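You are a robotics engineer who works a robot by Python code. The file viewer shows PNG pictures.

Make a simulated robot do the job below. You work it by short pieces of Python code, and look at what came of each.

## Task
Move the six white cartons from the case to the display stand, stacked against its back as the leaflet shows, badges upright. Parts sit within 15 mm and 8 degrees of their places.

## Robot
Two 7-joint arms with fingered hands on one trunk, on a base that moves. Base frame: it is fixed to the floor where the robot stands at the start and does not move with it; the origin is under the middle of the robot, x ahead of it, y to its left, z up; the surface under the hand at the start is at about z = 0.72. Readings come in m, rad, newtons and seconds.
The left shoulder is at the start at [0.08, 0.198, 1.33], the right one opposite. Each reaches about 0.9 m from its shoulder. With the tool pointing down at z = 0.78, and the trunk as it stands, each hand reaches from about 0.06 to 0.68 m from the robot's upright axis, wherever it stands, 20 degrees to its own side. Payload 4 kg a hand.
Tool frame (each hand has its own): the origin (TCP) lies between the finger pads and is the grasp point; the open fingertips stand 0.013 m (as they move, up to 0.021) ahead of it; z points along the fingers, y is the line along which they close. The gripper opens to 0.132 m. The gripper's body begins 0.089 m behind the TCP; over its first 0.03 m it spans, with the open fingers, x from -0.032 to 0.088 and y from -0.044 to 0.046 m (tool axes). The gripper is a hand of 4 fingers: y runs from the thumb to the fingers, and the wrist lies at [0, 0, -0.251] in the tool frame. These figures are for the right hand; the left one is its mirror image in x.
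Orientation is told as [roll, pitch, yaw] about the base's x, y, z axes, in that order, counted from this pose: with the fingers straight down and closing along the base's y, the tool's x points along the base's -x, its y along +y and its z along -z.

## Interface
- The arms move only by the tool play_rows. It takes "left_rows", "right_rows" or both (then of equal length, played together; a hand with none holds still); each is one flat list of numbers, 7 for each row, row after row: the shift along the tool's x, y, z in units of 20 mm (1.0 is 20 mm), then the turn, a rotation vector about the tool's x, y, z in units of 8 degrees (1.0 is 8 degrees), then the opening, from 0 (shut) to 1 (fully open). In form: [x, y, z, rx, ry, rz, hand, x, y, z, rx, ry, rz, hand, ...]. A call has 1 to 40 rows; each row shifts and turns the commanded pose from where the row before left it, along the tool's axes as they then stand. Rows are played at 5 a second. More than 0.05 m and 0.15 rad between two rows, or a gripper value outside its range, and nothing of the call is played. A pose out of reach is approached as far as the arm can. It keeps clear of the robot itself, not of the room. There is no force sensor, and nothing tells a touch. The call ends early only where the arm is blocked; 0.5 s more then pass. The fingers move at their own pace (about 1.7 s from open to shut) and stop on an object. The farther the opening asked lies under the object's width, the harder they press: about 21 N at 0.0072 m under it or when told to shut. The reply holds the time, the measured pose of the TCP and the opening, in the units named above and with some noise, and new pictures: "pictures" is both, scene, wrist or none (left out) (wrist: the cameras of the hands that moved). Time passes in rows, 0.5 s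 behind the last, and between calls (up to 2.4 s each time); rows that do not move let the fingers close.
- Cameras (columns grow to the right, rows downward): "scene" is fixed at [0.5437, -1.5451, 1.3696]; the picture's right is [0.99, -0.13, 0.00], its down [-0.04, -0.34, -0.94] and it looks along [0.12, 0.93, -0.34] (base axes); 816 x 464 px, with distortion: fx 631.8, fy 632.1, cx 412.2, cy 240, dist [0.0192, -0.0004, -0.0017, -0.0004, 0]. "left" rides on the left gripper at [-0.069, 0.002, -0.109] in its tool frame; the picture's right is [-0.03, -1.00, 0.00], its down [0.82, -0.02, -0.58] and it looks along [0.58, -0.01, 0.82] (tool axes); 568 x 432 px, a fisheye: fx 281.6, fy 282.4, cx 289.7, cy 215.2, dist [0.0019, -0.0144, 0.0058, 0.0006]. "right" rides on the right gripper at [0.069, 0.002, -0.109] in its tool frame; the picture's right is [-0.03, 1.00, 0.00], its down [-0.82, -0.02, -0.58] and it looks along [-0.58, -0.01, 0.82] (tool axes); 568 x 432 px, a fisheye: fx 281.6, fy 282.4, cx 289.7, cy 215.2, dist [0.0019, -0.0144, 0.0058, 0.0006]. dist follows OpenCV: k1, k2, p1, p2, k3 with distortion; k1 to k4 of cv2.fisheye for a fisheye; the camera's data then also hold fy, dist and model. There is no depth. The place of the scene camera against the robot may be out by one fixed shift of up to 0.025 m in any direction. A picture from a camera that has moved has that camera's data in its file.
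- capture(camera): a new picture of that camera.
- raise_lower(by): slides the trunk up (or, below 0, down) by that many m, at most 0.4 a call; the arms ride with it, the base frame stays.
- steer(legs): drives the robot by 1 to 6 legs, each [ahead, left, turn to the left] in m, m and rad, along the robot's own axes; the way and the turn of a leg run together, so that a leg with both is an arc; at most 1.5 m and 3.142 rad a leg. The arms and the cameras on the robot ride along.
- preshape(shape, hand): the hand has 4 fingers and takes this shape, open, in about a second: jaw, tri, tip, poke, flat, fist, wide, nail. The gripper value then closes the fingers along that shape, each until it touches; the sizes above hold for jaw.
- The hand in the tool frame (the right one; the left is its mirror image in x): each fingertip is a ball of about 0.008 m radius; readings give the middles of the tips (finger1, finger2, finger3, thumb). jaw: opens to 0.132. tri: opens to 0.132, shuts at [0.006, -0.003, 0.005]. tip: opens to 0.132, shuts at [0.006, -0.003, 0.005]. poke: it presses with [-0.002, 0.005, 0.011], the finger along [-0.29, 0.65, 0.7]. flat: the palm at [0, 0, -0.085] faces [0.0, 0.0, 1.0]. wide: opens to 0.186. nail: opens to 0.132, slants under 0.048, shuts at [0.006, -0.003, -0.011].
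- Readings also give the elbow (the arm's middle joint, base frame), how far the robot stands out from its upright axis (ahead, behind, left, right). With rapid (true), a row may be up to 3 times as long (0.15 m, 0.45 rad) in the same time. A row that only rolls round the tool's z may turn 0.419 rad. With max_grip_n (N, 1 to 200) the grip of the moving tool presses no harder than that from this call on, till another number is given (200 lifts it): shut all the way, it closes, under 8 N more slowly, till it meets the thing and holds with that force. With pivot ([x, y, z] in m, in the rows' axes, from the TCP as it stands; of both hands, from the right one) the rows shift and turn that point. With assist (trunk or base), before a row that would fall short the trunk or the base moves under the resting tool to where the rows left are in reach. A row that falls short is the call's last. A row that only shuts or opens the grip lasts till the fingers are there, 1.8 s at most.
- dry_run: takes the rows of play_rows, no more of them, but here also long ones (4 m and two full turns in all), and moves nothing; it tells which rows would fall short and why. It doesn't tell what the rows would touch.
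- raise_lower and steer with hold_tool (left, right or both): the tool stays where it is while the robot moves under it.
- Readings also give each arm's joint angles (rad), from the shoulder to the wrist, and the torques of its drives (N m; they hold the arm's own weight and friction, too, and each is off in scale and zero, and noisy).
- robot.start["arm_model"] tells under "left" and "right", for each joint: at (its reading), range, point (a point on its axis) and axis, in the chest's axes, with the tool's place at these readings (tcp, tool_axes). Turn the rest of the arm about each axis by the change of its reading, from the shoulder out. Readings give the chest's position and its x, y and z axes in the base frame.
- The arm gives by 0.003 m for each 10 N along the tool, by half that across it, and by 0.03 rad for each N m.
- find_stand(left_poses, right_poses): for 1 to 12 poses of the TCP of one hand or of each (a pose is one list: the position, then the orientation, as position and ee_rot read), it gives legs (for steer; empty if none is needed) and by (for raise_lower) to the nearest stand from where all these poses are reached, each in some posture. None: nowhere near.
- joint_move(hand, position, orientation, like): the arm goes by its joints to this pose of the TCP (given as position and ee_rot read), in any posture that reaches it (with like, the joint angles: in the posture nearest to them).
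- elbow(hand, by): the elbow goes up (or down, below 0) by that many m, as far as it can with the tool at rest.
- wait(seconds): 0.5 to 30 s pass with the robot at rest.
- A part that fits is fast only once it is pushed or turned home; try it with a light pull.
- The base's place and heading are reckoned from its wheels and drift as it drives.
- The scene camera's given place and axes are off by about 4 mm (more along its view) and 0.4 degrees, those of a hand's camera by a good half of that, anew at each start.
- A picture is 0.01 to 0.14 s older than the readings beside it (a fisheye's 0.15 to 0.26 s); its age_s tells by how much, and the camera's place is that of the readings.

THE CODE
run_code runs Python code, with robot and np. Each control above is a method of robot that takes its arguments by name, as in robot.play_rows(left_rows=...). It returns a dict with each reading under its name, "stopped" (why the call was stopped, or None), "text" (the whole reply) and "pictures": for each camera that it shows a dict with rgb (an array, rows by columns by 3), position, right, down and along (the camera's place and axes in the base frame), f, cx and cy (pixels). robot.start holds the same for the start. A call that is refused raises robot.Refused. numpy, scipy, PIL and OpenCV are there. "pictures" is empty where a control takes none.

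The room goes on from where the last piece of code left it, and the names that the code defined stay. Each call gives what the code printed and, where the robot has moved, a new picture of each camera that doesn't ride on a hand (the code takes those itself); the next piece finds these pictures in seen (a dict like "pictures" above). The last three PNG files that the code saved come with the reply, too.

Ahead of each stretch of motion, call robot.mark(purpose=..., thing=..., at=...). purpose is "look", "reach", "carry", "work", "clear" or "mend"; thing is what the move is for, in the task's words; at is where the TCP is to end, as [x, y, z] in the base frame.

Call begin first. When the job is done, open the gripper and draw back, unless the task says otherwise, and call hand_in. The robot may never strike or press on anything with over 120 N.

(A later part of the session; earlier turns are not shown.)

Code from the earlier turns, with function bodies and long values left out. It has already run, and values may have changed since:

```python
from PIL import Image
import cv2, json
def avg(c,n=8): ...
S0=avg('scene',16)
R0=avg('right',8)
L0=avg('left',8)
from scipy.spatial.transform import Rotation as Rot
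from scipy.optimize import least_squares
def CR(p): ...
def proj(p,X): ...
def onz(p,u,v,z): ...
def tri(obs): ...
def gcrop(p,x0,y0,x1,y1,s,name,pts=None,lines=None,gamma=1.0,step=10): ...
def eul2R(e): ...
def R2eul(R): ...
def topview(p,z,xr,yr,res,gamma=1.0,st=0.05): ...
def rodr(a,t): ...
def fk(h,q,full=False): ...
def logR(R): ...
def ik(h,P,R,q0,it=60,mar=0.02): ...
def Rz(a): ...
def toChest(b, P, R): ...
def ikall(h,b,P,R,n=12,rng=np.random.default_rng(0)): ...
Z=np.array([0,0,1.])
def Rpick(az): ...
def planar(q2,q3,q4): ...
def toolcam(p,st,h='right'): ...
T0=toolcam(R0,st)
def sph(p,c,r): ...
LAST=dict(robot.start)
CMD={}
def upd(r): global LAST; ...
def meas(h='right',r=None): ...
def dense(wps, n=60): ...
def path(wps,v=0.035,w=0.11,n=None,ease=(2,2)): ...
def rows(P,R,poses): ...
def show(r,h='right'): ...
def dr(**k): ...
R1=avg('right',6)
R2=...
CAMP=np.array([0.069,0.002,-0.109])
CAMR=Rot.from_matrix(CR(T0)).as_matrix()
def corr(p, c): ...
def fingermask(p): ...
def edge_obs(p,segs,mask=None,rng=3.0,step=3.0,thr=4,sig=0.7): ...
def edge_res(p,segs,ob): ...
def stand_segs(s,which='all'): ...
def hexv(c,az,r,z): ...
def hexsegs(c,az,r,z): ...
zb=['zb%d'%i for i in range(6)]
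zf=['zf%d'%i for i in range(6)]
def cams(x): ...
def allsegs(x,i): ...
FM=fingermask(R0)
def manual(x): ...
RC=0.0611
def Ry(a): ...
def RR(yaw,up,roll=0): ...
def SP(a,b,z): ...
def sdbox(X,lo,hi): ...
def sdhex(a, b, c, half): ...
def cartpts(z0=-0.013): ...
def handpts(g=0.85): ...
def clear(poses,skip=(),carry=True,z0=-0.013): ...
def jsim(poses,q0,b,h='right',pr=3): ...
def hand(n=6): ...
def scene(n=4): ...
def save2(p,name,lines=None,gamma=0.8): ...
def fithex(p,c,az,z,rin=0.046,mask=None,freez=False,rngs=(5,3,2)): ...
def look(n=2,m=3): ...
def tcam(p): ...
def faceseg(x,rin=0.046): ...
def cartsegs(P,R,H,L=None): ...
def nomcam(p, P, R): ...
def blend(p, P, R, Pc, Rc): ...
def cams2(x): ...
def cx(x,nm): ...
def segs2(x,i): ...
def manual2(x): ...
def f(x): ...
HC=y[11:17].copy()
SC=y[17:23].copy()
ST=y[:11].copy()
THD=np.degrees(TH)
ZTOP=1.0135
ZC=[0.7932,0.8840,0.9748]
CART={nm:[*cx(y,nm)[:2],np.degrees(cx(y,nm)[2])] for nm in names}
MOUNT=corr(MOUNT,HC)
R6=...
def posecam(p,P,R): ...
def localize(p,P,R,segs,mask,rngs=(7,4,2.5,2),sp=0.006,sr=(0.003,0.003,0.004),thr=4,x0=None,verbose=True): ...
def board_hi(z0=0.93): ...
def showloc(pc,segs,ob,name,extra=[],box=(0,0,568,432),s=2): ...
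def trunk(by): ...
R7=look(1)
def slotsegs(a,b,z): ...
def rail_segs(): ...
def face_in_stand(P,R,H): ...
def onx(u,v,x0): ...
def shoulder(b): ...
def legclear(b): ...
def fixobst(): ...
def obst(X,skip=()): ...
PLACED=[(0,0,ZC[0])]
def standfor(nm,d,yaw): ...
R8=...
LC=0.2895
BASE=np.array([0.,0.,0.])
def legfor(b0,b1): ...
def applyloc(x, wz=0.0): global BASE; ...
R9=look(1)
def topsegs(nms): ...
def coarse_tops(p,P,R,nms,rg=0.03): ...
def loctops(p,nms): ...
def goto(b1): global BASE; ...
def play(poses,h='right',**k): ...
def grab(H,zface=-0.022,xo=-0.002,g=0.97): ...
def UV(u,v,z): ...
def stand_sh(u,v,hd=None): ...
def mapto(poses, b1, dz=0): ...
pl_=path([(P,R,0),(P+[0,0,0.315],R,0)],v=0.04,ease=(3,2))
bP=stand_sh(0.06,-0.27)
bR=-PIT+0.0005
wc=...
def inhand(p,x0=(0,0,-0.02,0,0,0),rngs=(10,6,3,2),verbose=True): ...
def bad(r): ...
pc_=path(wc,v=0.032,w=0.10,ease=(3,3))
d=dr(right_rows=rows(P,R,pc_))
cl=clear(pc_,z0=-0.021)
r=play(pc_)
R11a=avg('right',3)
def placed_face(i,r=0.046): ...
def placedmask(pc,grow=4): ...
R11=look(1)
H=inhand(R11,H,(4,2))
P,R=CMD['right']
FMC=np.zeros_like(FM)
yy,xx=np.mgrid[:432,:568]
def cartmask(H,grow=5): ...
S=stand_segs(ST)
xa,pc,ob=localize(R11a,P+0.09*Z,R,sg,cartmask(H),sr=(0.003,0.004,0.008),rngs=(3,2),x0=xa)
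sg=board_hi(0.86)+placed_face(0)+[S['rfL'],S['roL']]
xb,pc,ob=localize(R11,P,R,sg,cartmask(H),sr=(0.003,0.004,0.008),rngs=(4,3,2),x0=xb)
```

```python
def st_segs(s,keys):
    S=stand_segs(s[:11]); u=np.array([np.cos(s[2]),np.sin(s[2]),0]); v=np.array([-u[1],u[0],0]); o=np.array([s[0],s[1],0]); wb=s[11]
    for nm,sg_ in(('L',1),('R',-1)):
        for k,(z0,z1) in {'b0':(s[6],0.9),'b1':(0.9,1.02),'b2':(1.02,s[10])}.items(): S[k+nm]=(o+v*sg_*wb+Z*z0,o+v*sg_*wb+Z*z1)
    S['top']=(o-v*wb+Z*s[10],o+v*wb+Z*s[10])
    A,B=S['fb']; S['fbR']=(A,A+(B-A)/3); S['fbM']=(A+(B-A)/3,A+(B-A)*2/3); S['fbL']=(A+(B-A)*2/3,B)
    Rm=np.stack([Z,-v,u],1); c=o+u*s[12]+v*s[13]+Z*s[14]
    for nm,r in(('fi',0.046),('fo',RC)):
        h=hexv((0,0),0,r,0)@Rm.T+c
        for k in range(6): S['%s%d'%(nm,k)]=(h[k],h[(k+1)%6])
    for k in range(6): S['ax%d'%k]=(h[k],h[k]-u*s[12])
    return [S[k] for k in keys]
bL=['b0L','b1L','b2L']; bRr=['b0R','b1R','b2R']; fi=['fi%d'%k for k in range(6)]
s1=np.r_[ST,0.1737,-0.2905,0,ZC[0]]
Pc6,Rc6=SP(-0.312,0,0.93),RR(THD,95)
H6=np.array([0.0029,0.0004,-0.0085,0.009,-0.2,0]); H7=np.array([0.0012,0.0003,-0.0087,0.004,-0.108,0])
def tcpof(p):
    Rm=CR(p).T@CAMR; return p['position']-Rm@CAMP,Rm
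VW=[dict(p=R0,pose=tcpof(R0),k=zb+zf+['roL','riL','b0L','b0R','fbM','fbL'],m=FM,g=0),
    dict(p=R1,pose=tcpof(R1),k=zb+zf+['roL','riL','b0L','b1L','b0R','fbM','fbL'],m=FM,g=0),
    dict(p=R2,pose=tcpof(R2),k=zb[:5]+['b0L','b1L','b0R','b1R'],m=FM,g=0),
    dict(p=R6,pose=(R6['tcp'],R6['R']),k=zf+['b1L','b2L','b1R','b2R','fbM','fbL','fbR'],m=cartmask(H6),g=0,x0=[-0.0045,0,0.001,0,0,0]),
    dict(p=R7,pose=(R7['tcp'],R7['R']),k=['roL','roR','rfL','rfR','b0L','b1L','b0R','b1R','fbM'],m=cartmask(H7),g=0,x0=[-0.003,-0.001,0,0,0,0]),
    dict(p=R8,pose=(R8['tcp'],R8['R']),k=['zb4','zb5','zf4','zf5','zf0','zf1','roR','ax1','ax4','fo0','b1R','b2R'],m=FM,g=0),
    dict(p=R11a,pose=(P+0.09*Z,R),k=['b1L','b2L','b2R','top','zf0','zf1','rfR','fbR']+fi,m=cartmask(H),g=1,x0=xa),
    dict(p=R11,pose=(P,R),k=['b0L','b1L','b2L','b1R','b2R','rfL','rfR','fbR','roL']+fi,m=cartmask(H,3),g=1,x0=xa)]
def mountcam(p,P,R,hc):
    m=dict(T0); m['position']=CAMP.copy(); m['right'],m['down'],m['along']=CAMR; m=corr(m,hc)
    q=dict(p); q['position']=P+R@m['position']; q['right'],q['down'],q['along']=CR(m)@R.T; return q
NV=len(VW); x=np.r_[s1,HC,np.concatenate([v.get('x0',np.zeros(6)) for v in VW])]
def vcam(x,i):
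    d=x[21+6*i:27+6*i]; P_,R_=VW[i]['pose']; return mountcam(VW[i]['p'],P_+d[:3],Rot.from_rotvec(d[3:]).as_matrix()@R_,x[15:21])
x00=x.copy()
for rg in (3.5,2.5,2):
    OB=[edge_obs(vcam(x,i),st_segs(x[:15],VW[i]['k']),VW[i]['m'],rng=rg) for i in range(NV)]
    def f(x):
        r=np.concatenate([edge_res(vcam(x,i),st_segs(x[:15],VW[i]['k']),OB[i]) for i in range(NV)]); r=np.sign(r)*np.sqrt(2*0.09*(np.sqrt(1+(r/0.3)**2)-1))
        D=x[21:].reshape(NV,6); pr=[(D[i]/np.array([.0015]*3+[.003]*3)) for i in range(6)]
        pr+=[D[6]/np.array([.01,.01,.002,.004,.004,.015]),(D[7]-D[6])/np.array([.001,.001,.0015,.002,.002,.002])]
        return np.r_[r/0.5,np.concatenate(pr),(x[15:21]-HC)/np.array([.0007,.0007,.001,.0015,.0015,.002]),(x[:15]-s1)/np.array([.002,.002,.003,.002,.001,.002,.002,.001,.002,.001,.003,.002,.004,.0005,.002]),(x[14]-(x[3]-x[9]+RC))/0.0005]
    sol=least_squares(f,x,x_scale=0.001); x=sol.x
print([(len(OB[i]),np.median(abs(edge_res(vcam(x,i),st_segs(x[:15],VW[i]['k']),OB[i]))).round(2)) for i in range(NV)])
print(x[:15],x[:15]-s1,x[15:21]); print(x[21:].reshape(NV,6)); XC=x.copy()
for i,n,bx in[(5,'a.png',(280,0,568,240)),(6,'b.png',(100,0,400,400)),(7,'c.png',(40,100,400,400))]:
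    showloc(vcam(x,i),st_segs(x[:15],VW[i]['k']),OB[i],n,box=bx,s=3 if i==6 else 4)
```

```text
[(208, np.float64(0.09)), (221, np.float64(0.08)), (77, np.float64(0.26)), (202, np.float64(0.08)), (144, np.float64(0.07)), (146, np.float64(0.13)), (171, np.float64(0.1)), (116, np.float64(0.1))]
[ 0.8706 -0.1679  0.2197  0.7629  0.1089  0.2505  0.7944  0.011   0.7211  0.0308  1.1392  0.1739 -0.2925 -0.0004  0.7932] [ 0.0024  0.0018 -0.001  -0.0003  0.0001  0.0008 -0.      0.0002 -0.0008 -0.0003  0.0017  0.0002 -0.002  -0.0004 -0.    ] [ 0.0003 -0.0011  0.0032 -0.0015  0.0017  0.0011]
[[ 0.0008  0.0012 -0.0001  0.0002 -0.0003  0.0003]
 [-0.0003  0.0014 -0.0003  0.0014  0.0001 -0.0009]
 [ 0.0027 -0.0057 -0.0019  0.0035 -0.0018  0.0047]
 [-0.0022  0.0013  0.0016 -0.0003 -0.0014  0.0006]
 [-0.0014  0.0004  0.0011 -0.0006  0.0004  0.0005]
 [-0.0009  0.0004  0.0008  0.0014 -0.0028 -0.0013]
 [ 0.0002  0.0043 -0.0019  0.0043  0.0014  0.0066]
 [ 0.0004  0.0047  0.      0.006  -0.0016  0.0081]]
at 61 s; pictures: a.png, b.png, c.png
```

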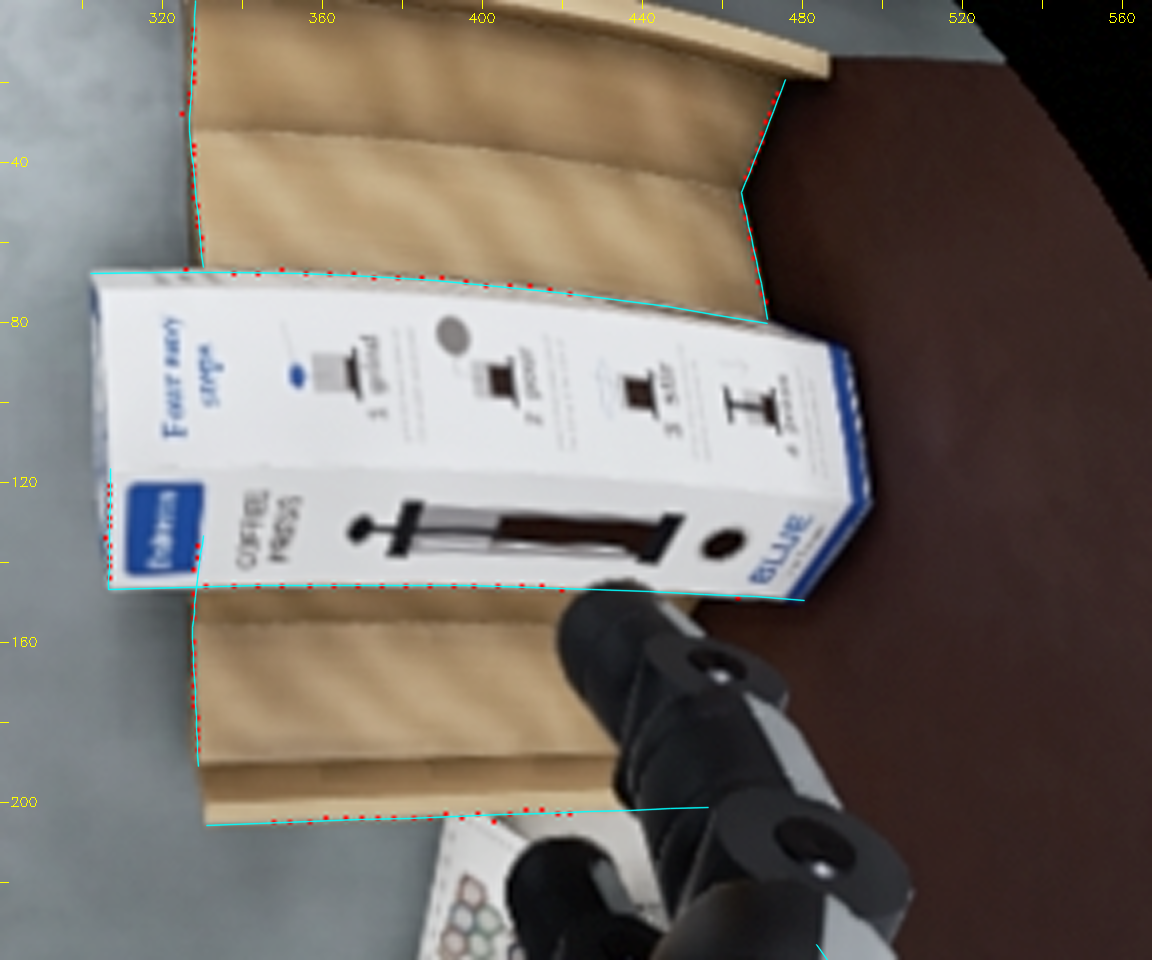

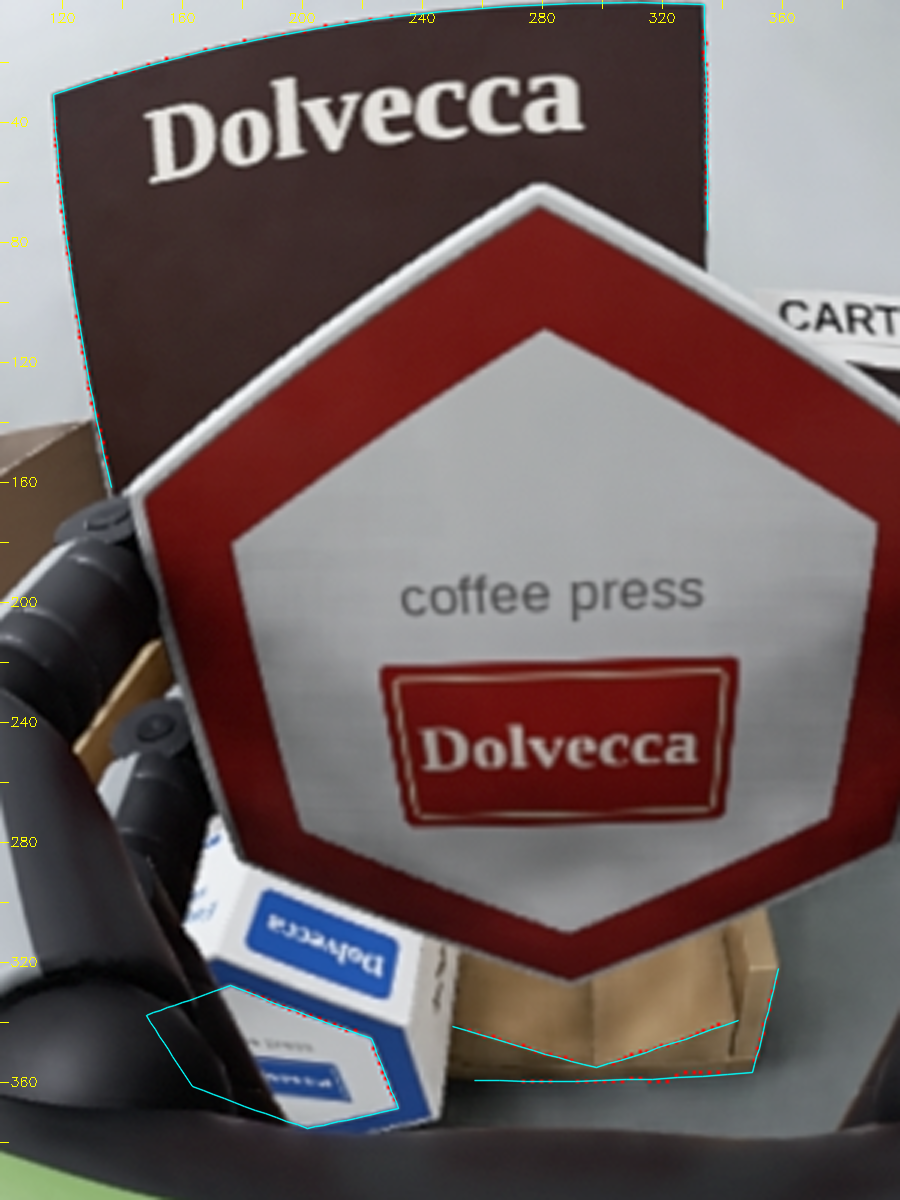

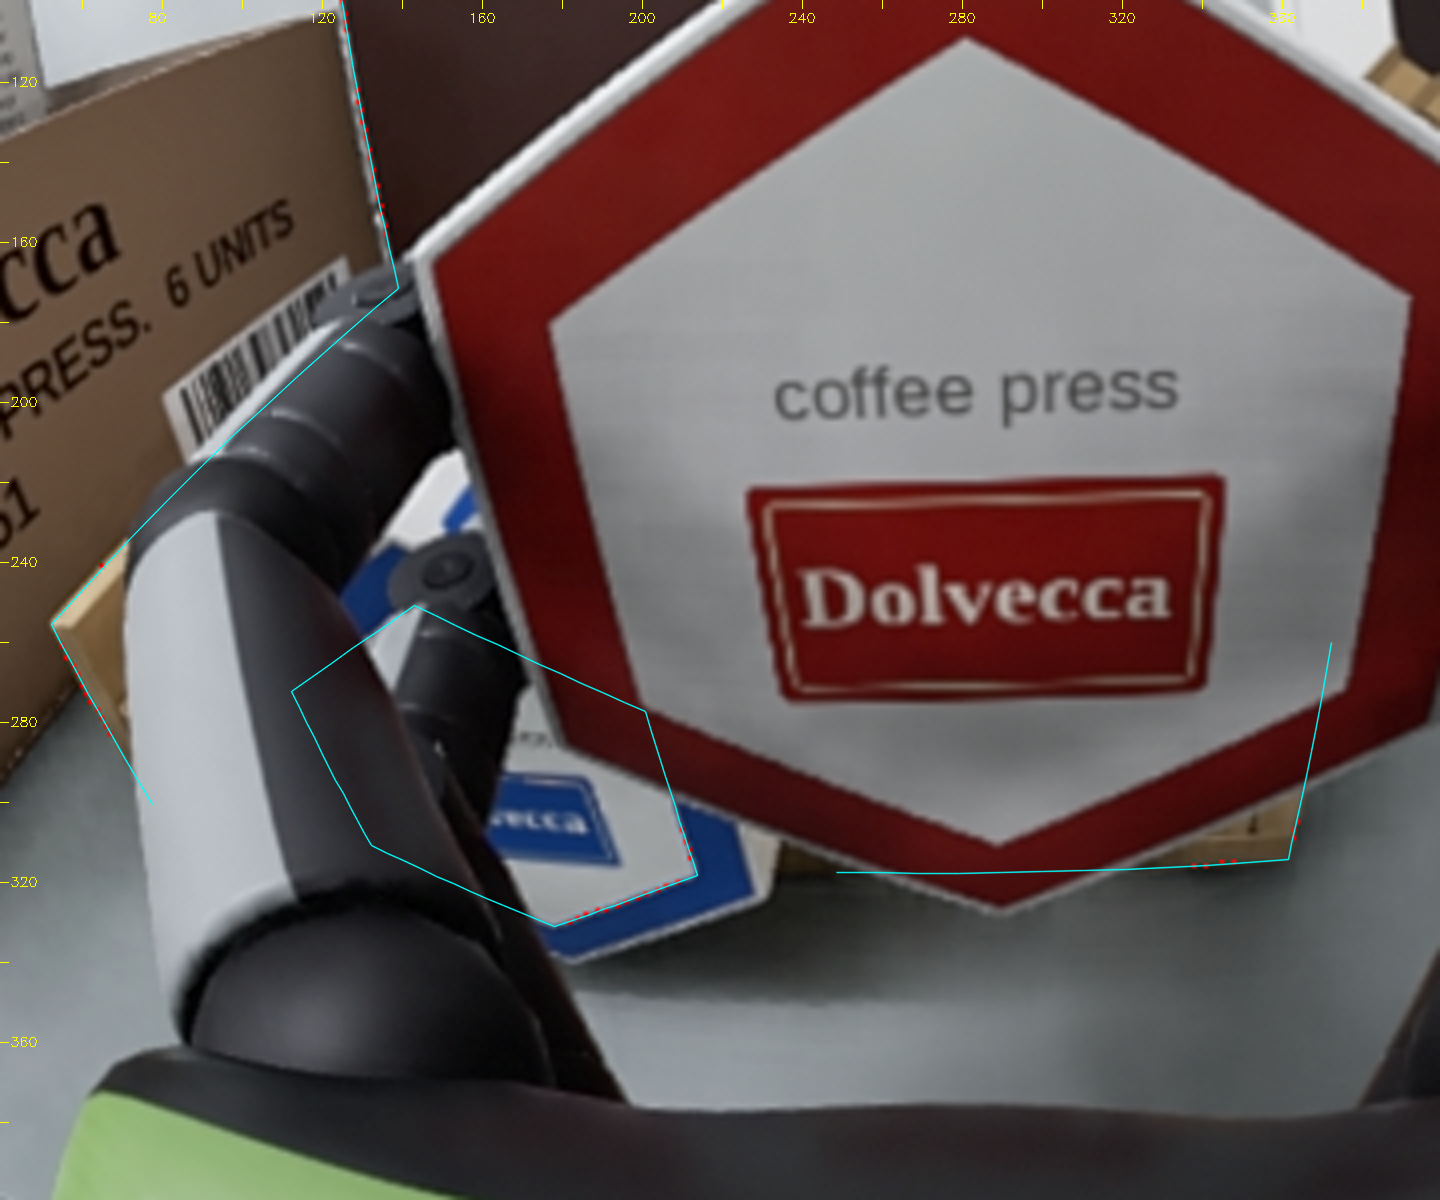

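```python
S15=XC[:15].copy(); ST=XC[:11].copy(); HC=XC[15:21].copy()
TH=ST[2]; U=np.array([np.cos(TH),np.sin(TH),0]); V=np.array([-np.sin(TH),np.cos(TH),0]); O=np.array([ST[0],ST[1],0]); THD=np.degrees(TH); PIT=0.1089; LC=0.291
MOUNT=dict(T0); MOUNT['position']=CAMP.copy(); MOUNT['right'],MOUNT['down'],MOUNT['along']=CAMR; MOUNT=corr(MOUNT,HC); print(MOUNT['position'])
PLACED=[(-0.0015,-0.0003,ZC[0])]
H=inhand(R11,H,(3,2)); HB=np.array([0,0,0,-0.002,0.02,0])  # bias of the in-hand fit when gripping
def takeloc(x):
    global BASE
    P,R=CMD['right']; Q=Rz(x[5]); Pn=P+x[:3]
    BASE=np.r_[(Q@(np.r_[BASE[:2],P[2]]-P)+Pn)[:2],BASE[2]+x[5]]; CMD['right']=(Pn,Rot.from_rotvec(x[3:]).as_matrix()@R)
xm=XC[21:].reshape(-1,6)[7]*0.65+XC[21:].reshape(-1,6)[6]*0.35
takeloc(xm); P,R=CMD['right']; face_in_stand(P,R,H+HB)
def toolfor(a,b,z,H,up=0.0,yaw=0.0):
    # tool pose that puts the carton's face at (a,b,z); up: pitch of the carton in degrees
    Rc=RR(THD+yaw,90+up); Rt=Rc@Rot.from_rotvec((H+HB)[3:]).as_matrix().T
    return SP(a,b,z)-Rt@H[:3],Rt
bR=-0.1083
w=[(P,R,0),(*toolfor(-0.333,bR,0.868,H),0),(*toolfor(-0.331,bR,0.83,H),0),(*toolfor(-0.331,bR,0.7945,H,-1.2),0)]
p7=path(w,v=0.012,w=0.03,ease=(1,3)); d=dr(right_rows=rows(P,R,p7)); print(len(p7),d,clear(p7,z0=-0.02))
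if d=='ok':
    r=play(p7); R12=look(1); H2=inhand(R12,H+[0,0,0,0,0.04,0],(8,4,2))
    sg=st_segs(S15,['b0L','b1L','b0R','b1R','rfL','rfR','roL','roR','fbR']+fi)
    xb,pc,ob=localize(R12,*CMD['right'],sg,cartmask(H2,3),sp=0.004,sr=(0.01,0.03,0.006),rngs=(9,6,3,2)); showloc(pc,sg,ob,'a.png')
    P,R=CMD['right']; face_in_stand(P+xb[:3],Rot.from_rotvec(xb[3:]).as_matrix()@R,H2+HB)
    gcrop(scene(),240,190,530,360,4,'b.png',lines=slotsegs(-0.04,-PIT,ZC[0]),gamma=0.8)
```

```text
[ 0.0681  0.0023 -0.1057]
in hand: pos [-0.0002 -0.0006 -0.0197] rot deg [ 0.4  -6.92 -0.08] 150 0.11
face [-0.3429 -0.1048  0.8874] far end [-0.052  -0.1009  0.8839] roll deg -0.19
11 ok {'c:leaflet': (0.0265, 3), 'c:p0': (0.003, 5), 'h:p0': (0.0009, 5), 'c:board': (0.0356, 5), 'c:rails': (-0.0003, 9), 'c:bed': (0.0064, 10), 'c:table': (0.0118, 10)}
stopped None t 63.5 pos [0.5941, -0.3424, 0.7958] rot [-3.111, 1.486, 0.24] w 0.0997
  q [1.1, 0.052, 0.106, 0.665, 2.597, -1.278, -0.599] tq [-1.19, 9.95, 9.09, 7.26, 1.45, -1.21, 0.03]
  base [-0.0484, -0.1237, 0.54] chest [-0.05, -0.1235, 1.3377] trunk [-0.744, 0.096]
  moved-asked [-0.0002  0.0001 -0.0015] [ 0.12 -0.26 -0.2 ] tips [[0.0185, 0.0569, 0.0061], [-0.0177, 0.0568, 0.0059], [-0.0177, -0.0584, 0.0061], [0.0184, -0.0578, 0.0056]]
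in hand: pos [-0.0004 -0.0006 -0.0196] rot deg [ 0.41 -6.63 -0.11] 150 0.13
loc: d(u,v,z) mm [-0.2 -0.1  0.1] rot deg [ 0.04 -0.36 -0.18] sd mm [0.1 0.2 0.2] n 150 res 0.08
face [-0.3311 -0.1084  0.7944] far end [-0.0401 -0.1093  0.7915] roll deg 0.07
at 64 s; pictures: scene, a.png, b.png
```

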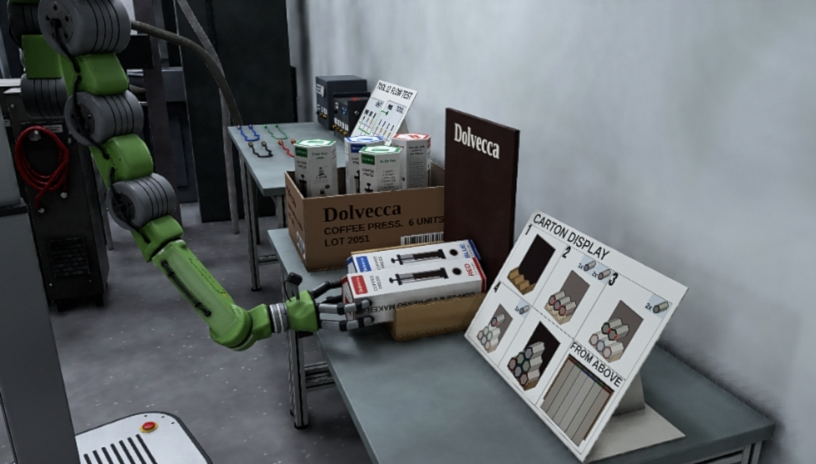

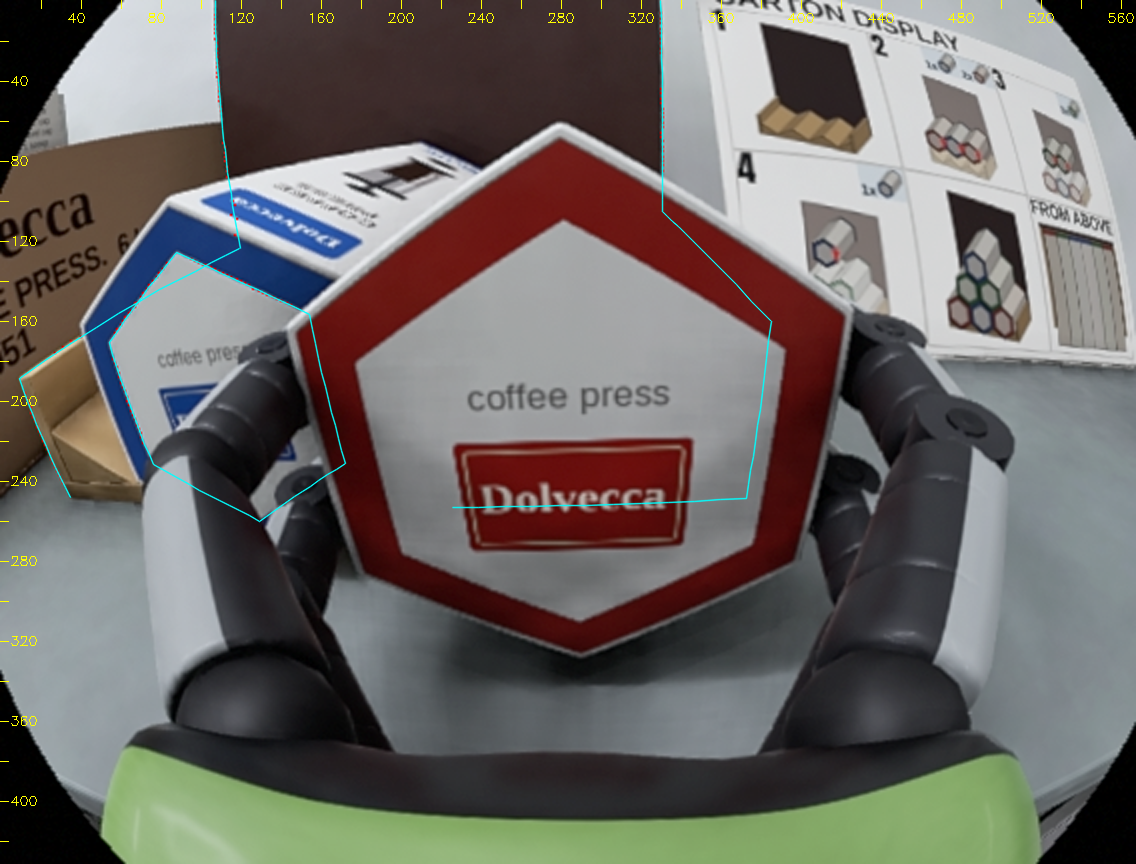

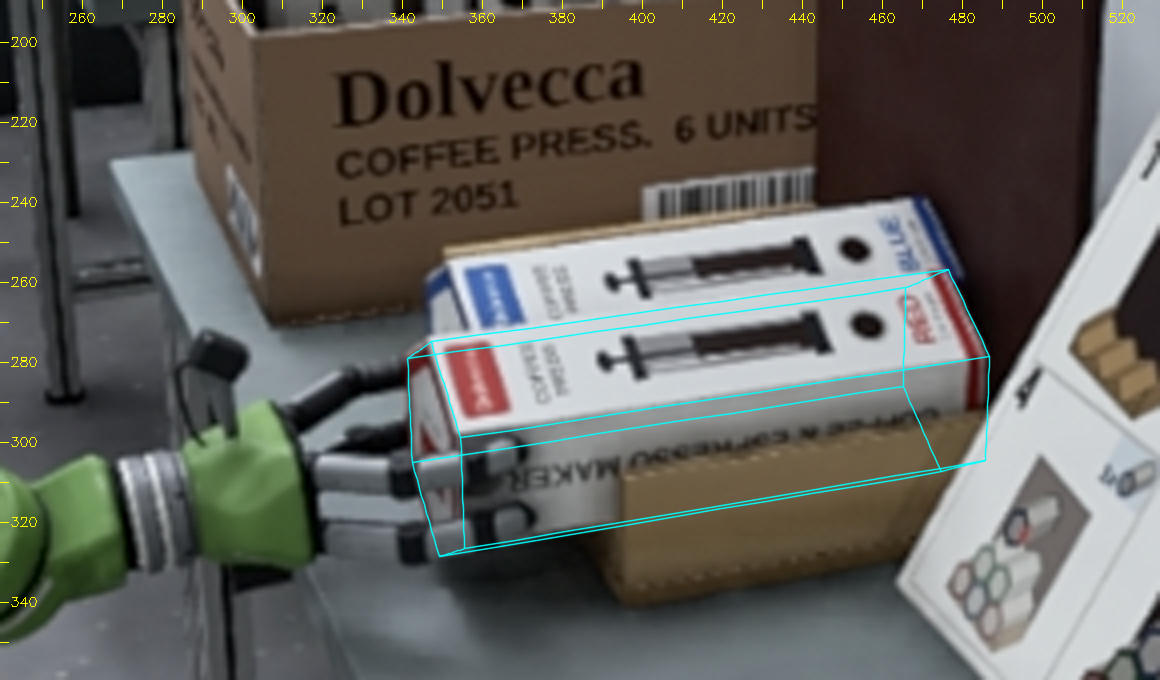

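```python
def release_for_push(aface,b,z):
    P,R=CMD['right']; Rl=RR(THD,90)
    rel=[(P-0.001*Z,R,0.0),(P-0.001*Z,R,0.92)]
    w=[(rel[-1][0],R,0.92),(SP(aface-0.012,b,z-0.001),RR(THD,91.5),0.92),(SP(aface-0.027,b,z-0.002),Rl,0.88)]
    p=path(w,v=0.016,w=0.04,ease=(1,1)); p+=[(p[-1][0],Rl,0.45)]
    d=dr(right_rows=rows(P,R,rel+p)); print(len(p),d); assert d=='ok'
    return play(rel+p)
robot.mark(purpose='work',thing='push the red carton against the back of the stand',at=list(SP(-0.31,-PIT,ZC[0])))
r=release_for_push(-0.331,-PIT,ZC[0])
R13=look(1); Hf=inhand(R13,(0.002,0,0.027,0,0,0),(12,8,4,2))
sg=st_segs(S15,['b0L','b1L','b0R','b1R','rfL','rfR','roL','roR','fbR']+fi)
xb,pc,ob=localize(R13,*CMD['right'],sg,cartmask(Hf,3),sp=0.004,sr=(0.01,0.03,0.006),rngs=(9,6,3,2)); showloc(pc,sg,ob,'a.png')
P,R=CMD['right']; face_in_stand(P+xb[:3],Rot.from_rotvec(xb[3:]).as_matrix()@R,Hf)
```

```text
5 ok
stopped None t 69.1 pos [0.5482, -0.3538, 0.7911] rot [1.171, 1.568, -1.75] w 0.0588
  q [1.246, -0.162, 0.23, 0.853, 2.349, -1.258, -0.412] tq [-0.73, 5.11, 6.43, 5.36, 0.76, -0.19, 0.04]
  base [-0.0484, -0.1237, 0.54] chest [-0.0511, -0.124, 1.3365] trunk [-0.744, 0.096]
  moved-asked [-0.0004 -0.0018  0.0002] [-0.16  0.03  0.41] tips [[0.0181, 0.0368, 0.0049], [-0.0174, 0.0368, 0.0055], [-0.0181, -0.0367, 0.005], [0.0193, -0.0373, 0.0049]]
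in hand: pos [ 0.0004 -0.0003  0.0265] rot deg [ 0.2  -0.12  0.03] 127 0.04
loc: d(u,v,z) mm [-0.9 -0.7  1.7] rot deg [-0.09  0.08  0.01] sd mm [0.2 0.2 0.2] n 127 res 0.07
face [-0.3324 -0.1092  0.7932] far end [-0.0414 -0.1081  0.7921] roll deg 0.03
at 70 s; pictures: scene, a.png
```

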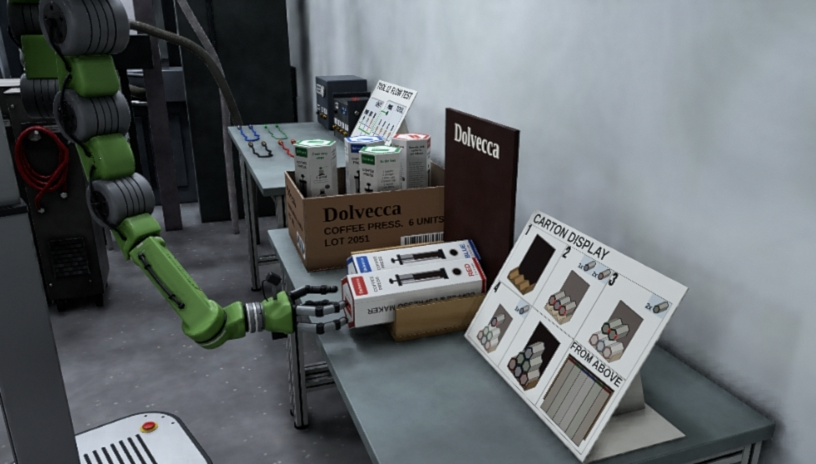

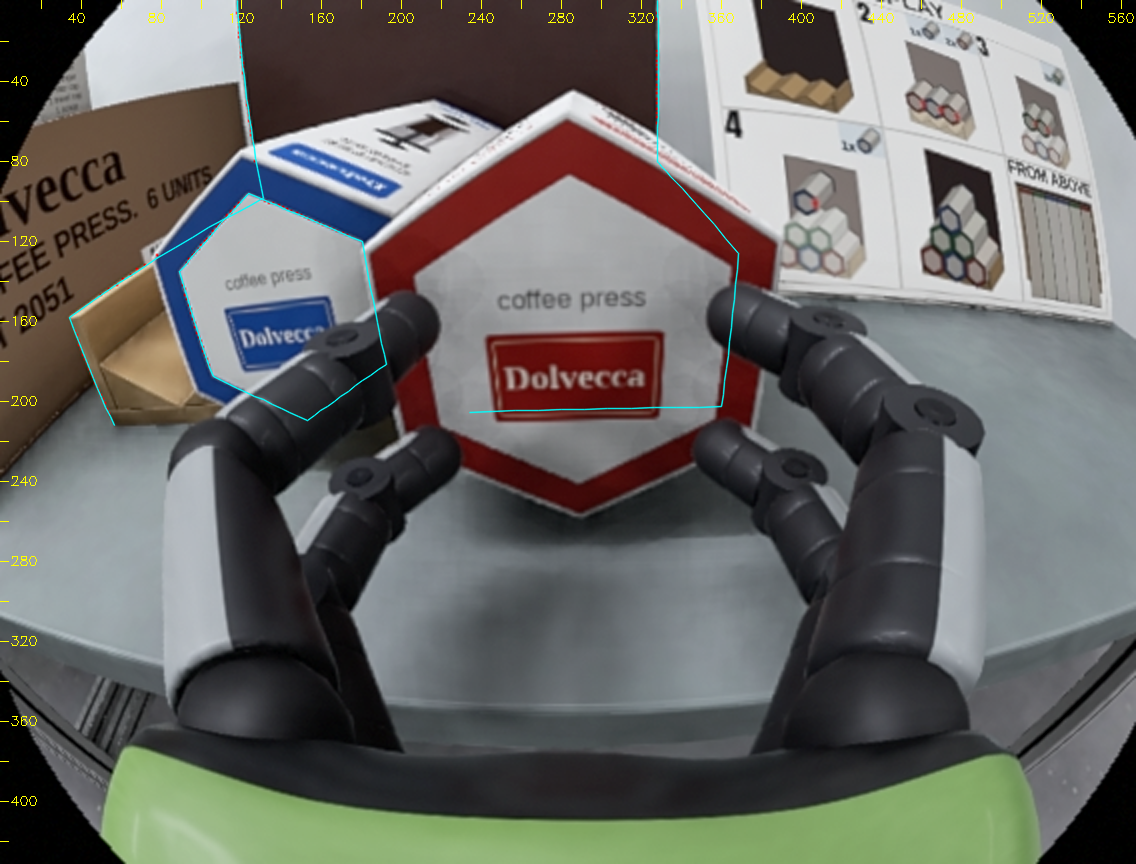

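```python
takeloc(xb*[1,1,1,0,0,1])
def push(b,z,aend=-0.2925+0.0025):
    P,R=CMD['right']; Pe=SP(aend-0.013,b,z)
    p=path([(P,R,0.45),(Pe,RR(THD,90),0.45)],v=0.010,ease=(1,3)); d=dr(right_rows=rows(P,R,p)); assert d=='ok',d
    return play(p)
r=push(-PIT,ZC[0]-0.001)
R14=look(1); Hf=inhand(R14,(0.001,0,0.013,0,0,0),(6,4,2))
xb,pc,ob=localize(R14,*CMD['right'],sg,cartmask(Hf,3),sp=0.004,sr=(0.01,0.03,0.006),rngs=(6,3,2)); showloc(pc,sg,ob,'a.png')
P,R=CMD['right']; face_in_stand(P+xb[:3],Rot.from_rotvec(xb[3:]).as_matrix()@R,Hf)
```

```text
stopped None t 71.5 pos [0.5992, -0.3419, 0.79] rot [0.312, 1.57, -2.61] w 0.0593
  q [1.087, -0.003, 0.161, 0.737, 2.457, -1.141, -0.546] tq [-1.71, 9.3, 8.59, 6.24, 0.71, -0.19, -0.01]
  base [-0.0485, -0.1237, 0.54] chest [-0.053, -0.123, 1.3366] trunk [-0.744, 0.096]
  moved-asked [-0.0033 -0.0011 -0.0002] [-0.02  0.04  0.07] tips [[0.018, 0.0386, 0.0046], [-0.0174, 0.0368, 0.0055], [-0.0183, -0.0378, 0.0045], [0.0193, -0.0373, 0.0049]]
in hand: pos [0.0033 0.0002 0.0162] rot deg [0.1 0.  0.1] 121 0.04
loc: d(u,v,z) mm [-2.2  0.  -2.3] rot deg [-0.08  0.06  0.04] sd mm [0.1 0.2 0.2] n 139 res 0.08
face [-0.289  -0.109   0.7932] far end [ 0.002  -0.1083  0.7928] roll deg -0.04
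at 72 s; pictures: scene, a.png
```

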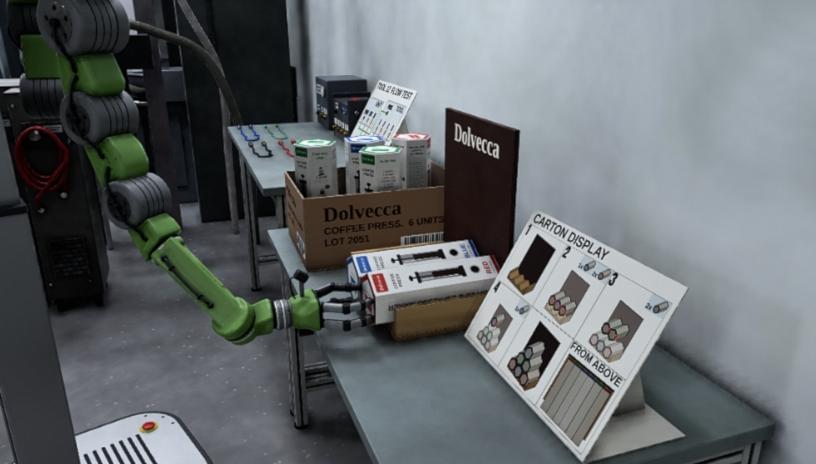

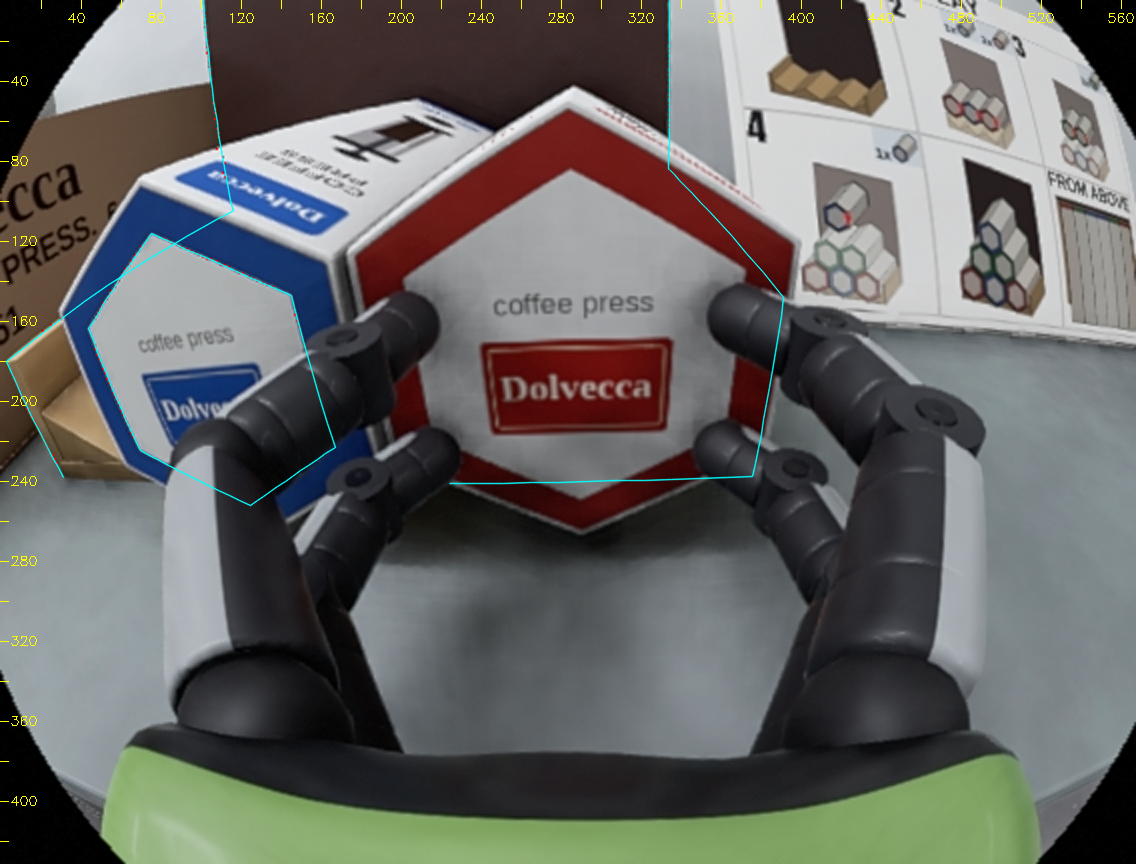

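```python
LC=0.289; PLACED=[(-0.0035,-0.0003,ZC[0]),(0,-PIT,ZC[0])]
P,R=CMD['right']; sh=shoulder(BASE); print(BASE,sh)
def polar(d,yaw,z,b=None):
    s=shoulder(BASE if b is None else b); return np.array([s[0]+d*np.cos(np.radians(yaw)),s[1]+d*np.sin(np.radians(yaw)),z])
bR2=standfor('R2',0.59,46); bR2[2]=BASE[2]; bR2[:2]=np.array(CART['R2'][:2])-0.59*np.array([np.cos(np.radians(46)),np.sin(np.radians(46))])-shoulder((0,0,BASE[2])); print(bR2,legclear(bR2))
az=CART['R2'][2]+360
w=[(P,R,0.45),(SP(-0.335,-PIT+0.005,0.805),RR(THD,87),0.5),(SP(-0.36,-0.07,0.875),RR(22,62,-12),0.6),(polar(0.45,10,0.96),RR(42,28,-62),0.8),(polar(0.47,32,1.0),RR(70,6,-95),0.92),(polar(0.49,46,1.0),Rpick(np.radians(az)),0.97)]
p8=path(w,v=0.04,w=0.135,ease=(3,2)); d=dr(right_rows=rows(P,R,p8)); print(len(p8),clear(p8,carry=False),d)
qs=jsim(p8,LAST['right_joint angles'],(*BASE,1.336),pr=3)
```

```text
[-0.0592 -0.1279  0.5412] [ 0.1099 -0.257 ]
[0.2098 0.0187 0.5412] 0.03921264094535121
29 {'h:p0': (0.0088, 0), 'h:p1': (0.0067, 0), 'h:G2': (0.0313, 28)} ok
0 [ 0.591 -0.341  0.795] [ 1.08 -0.06  0.2   0.79  2.42 -1.1  -0.52] dq0.06 
3 [ 0.544 -0.334  0.838] [ 1.17 -0.51  0.58  1.2   1.78 -1.01  0.01] dq0.28 
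6 [ 0.535 -0.309  0.883] [ 1.09 -0.69  0.87  1.38  1.29 -1.24  0.43] dq0.11 
9 [ 0.54  -0.274  0.914] [ 0.94 -0.67  1.02  1.42  1.11 -1.5   0.53] dq0.08 
12 [ 0.548 -0.233  0.937] [ 0.76 -0.59  1.11  1.39  1.02 -1.74  0.52] dq0.08 
15 [ 0.553 -0.182  0.959] [ 0.56 -0.47  1.19  1.29  0.98 -1.98  0.49] dq0.09 
18 [ 0.546 -0.125  0.979] [ 0.37 -0.33  1.26  1.13  1.02 -2.24  0.46] dq0.08 
21 [ 0.529 -0.068  0.994] [ 0.19 -0.19  1.29  0.96  1.09 -2.45  0.37] dq0.06 
24 [0.504 0.003 1.   ] [-0.01 -0.03  1.25  0.81  1.11 -2.58  0.27] dq0.07 
27 [0.456 0.086 1.   ] [-0.24  0.13  1.16  0.71  1.1  -2.64  0.17] dq0.06 
28 [0.45  0.095 1.   ] [-0.26  0.15  1.15  0.7   1.1  -2.64  0.16] dq0.03
at 72 s; pictures: scene
```

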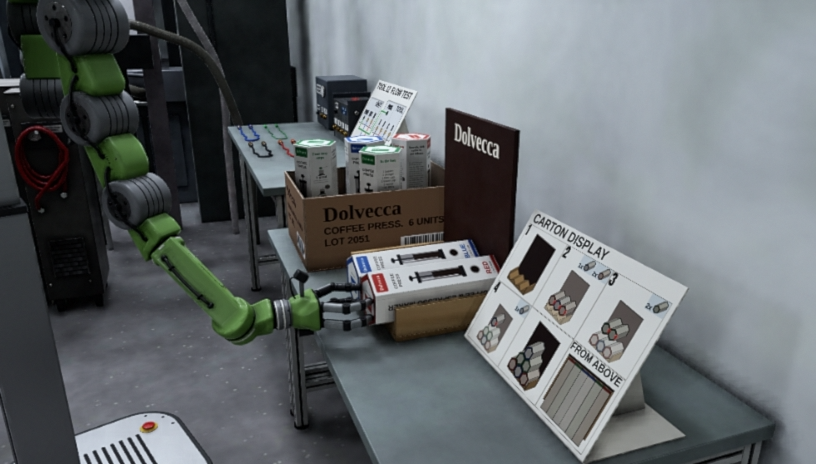

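```python
Sx=corr(S0,SC); X,e=tri([(Sx,203.5,409),(L0,303,129.5)]); print('button',X,e)
zt=X[2]-0.02
Image.fromarray(topview(L0,zt,(-0.3,0.45),(-0.4,0.4),0.001)).save('a.png')
for p,uv in[(R0,(406,55)),(R1,(398,54)),(R0,(425,50)),(R1,(416,50))]: print(onz(corr(p,HC),*uv,0.0))
print(onz(Sx,301,426,0),onz(Sx,291,413,0))
Image.fromarray(topview(corr(R9,HC),0.0,(-0.3,0.7),(-0.4,0.7),0.0015)).save('b.png')
Image.fromarray(topview(corr(R1,HC),0.0,(0.1,0.7),(-0.4,0.7),0.0012)).save('c.png')
```

```text
button [0.1439 0.1268 0.251 ] [array([ 0.1, -0.1]), array([0.1, 0.1])]
[0.408  0.3541 0.    ]
[0.41   0.3537 0.    ]
[0.3752 0.4362 0.    ]
[0.3808 0.4364 0.    ]
[0.4066 0.3542 0.    ] [0.3685 0.4364 0.    ]
at 72 s; pictures: a.png, b.png, c.png
```

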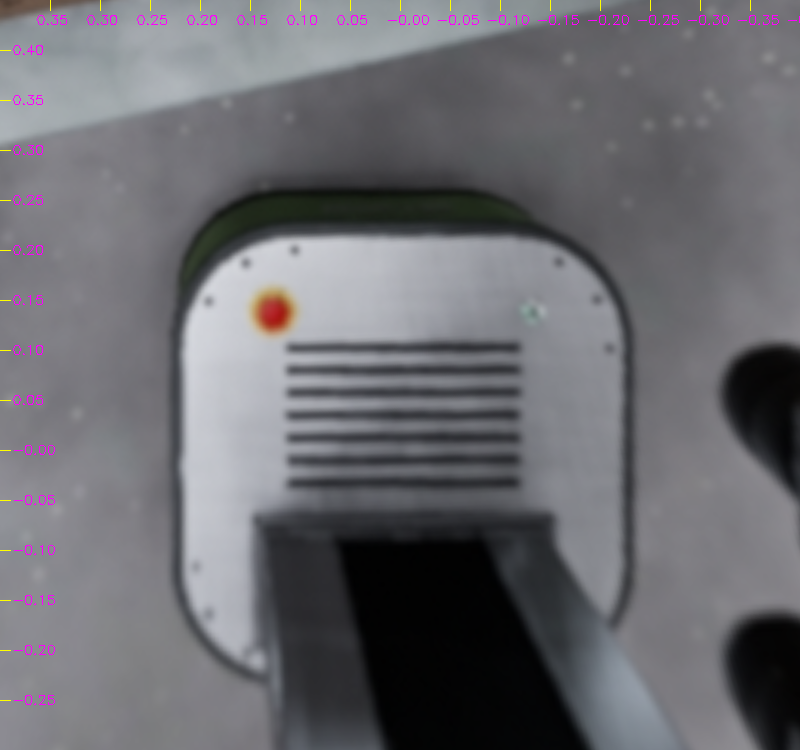

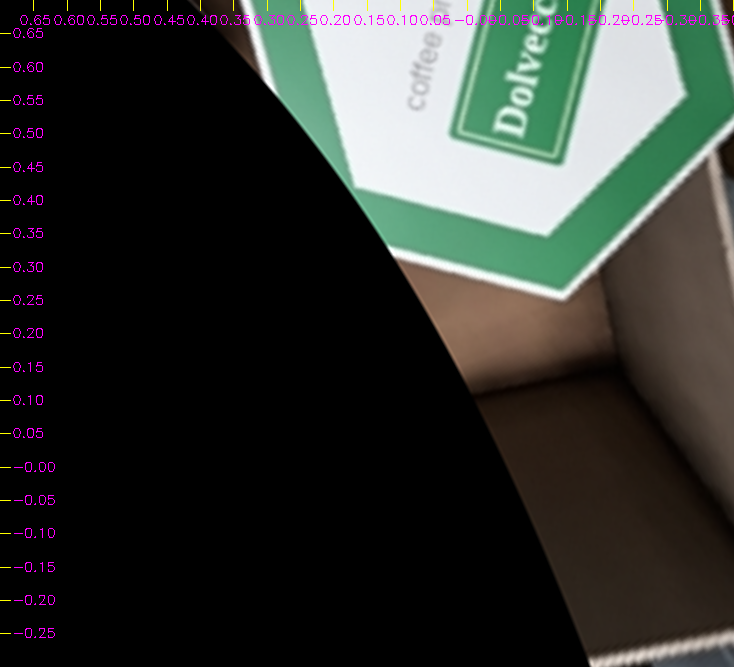

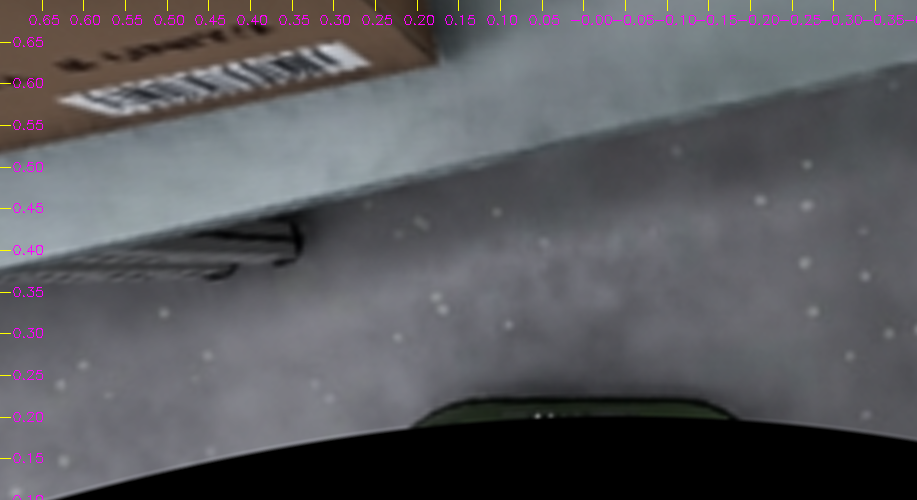

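```python
Pg=np.r_[CART['R2'][:2],ZTOP-0.022]; Rg=Rpick(np.radians(CART['R2'][2]))
robot.mark(purpose='clear',thing='red carton in the right groove',at=list(p8[3][0]))
robot.mark(purpose='reach',thing='red carton (far row, back of the case)',at=list(Pg))
r=play(p8); assert not bad(r)
trunk(0.09); goto(bR2)
R15=look(1); xl=loctops(R15,['G1','B2','R2']); takeloc(xl*[1,1,1,0,0,1])
P,R=CMD['right']
w=[(P,R,0.97),(Pg+[-0.012,-0.012,0.072],Rg,0.97),(Pg+[0,0,0.045],Rg,0.97),(Pg+[0,0,0.016],Rg,0.97)]
p6=path(w,v=0.022,w=0.1,ease=(2,3)); print(len(p6),clear(p6,carry=False))
lift=[(Pg,Rg,0),(Pg+[0,0,0.1],Rg,0),(Pg+[0,0,0.2],Rg,0),(Pg+[0,0,0.315],Rg,0)]
print(dr(right_rows=rows(P,R,p6+lift)),np.linalg.norm(Pg[:2]-shoulder(BASE)),BASE)
```

```text
stopped None t 78.8 pos [0.456, 0.0962, 0.9974] rot [0.0, -0.001, 0.174] w 0.1263
  q [-0.262, 0.101, 1.213, 0.667, 1.075, -2.613, 0.133] tq [-0.33, 13.14, 13.3, 6.93, 0.13, 0.07, 0.04]
  base [-0.0484, -0.1237, 0.54] chest [-0.0499, -0.1221, 1.3365] trunk [-0.744, 0.096]
  moved-asked [ 0.0048  0.0023 -0.0003] [ 0.01 -0.06 -0.22] tips [[0.0179, 0.0725, 0.0048], [-0.0178, 0.0723, 0.0053], [-0.0187, -0.0726, 0.005], [0.0198, -0.0717, 0.0054]]
stopped None t 80.4 pos [0.4555, 0.0969, 1.0875] rot [0.0, -0.001, 0.173] w 0.1263
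  q [-0.26, 0.091, 1.278, 0.595, 1.04, -2.569, 0.098] tq [-0.6, 14.03, 13.33, 6.62, 0.16, 0.05, 0.06]
  base [-0.0484, -0.1237, 0.54] chest [-0.05, -0.121, 1.4225] trunk [-0.834, 0.006]
leg [ 0.3061 -0.0129  0.    ]
stopped None t 83.4 pos [0.7356, 0.2411, 1.0868] rot [0.0, 0.003, 0.16] w 0.1263
  q [-0.26, 0.093, 1.278, 0.593, 1.042, -2.571, 0.099] tq [-1.18, 13.37, 13.4, 7.13, 0.16, 0.05, 0.06]
  base [0.2276, 0.0216, 0.527] chest [0.2274, 0.0289, 1.4225] trunk [-0.832, 0.008]
asked [0.2098 0.0187 0.5412] reckoned [0.2173 0.0243 0.5282] cmd [0.7297 0.2411 1.09  ]
loc: d(u,v,z) mm [-3.  -2.  -0.4] rot deg [-0.17  0.13 -0.22] sd mm [0.1 0.1 0.1] n 296 res 0.07
10 {'h:R2': (0.0271, 7)}
ok 0.587092188619234 [0.2139 0.0237 0.5243]
at 84 s; pictures: scene, a.png
```

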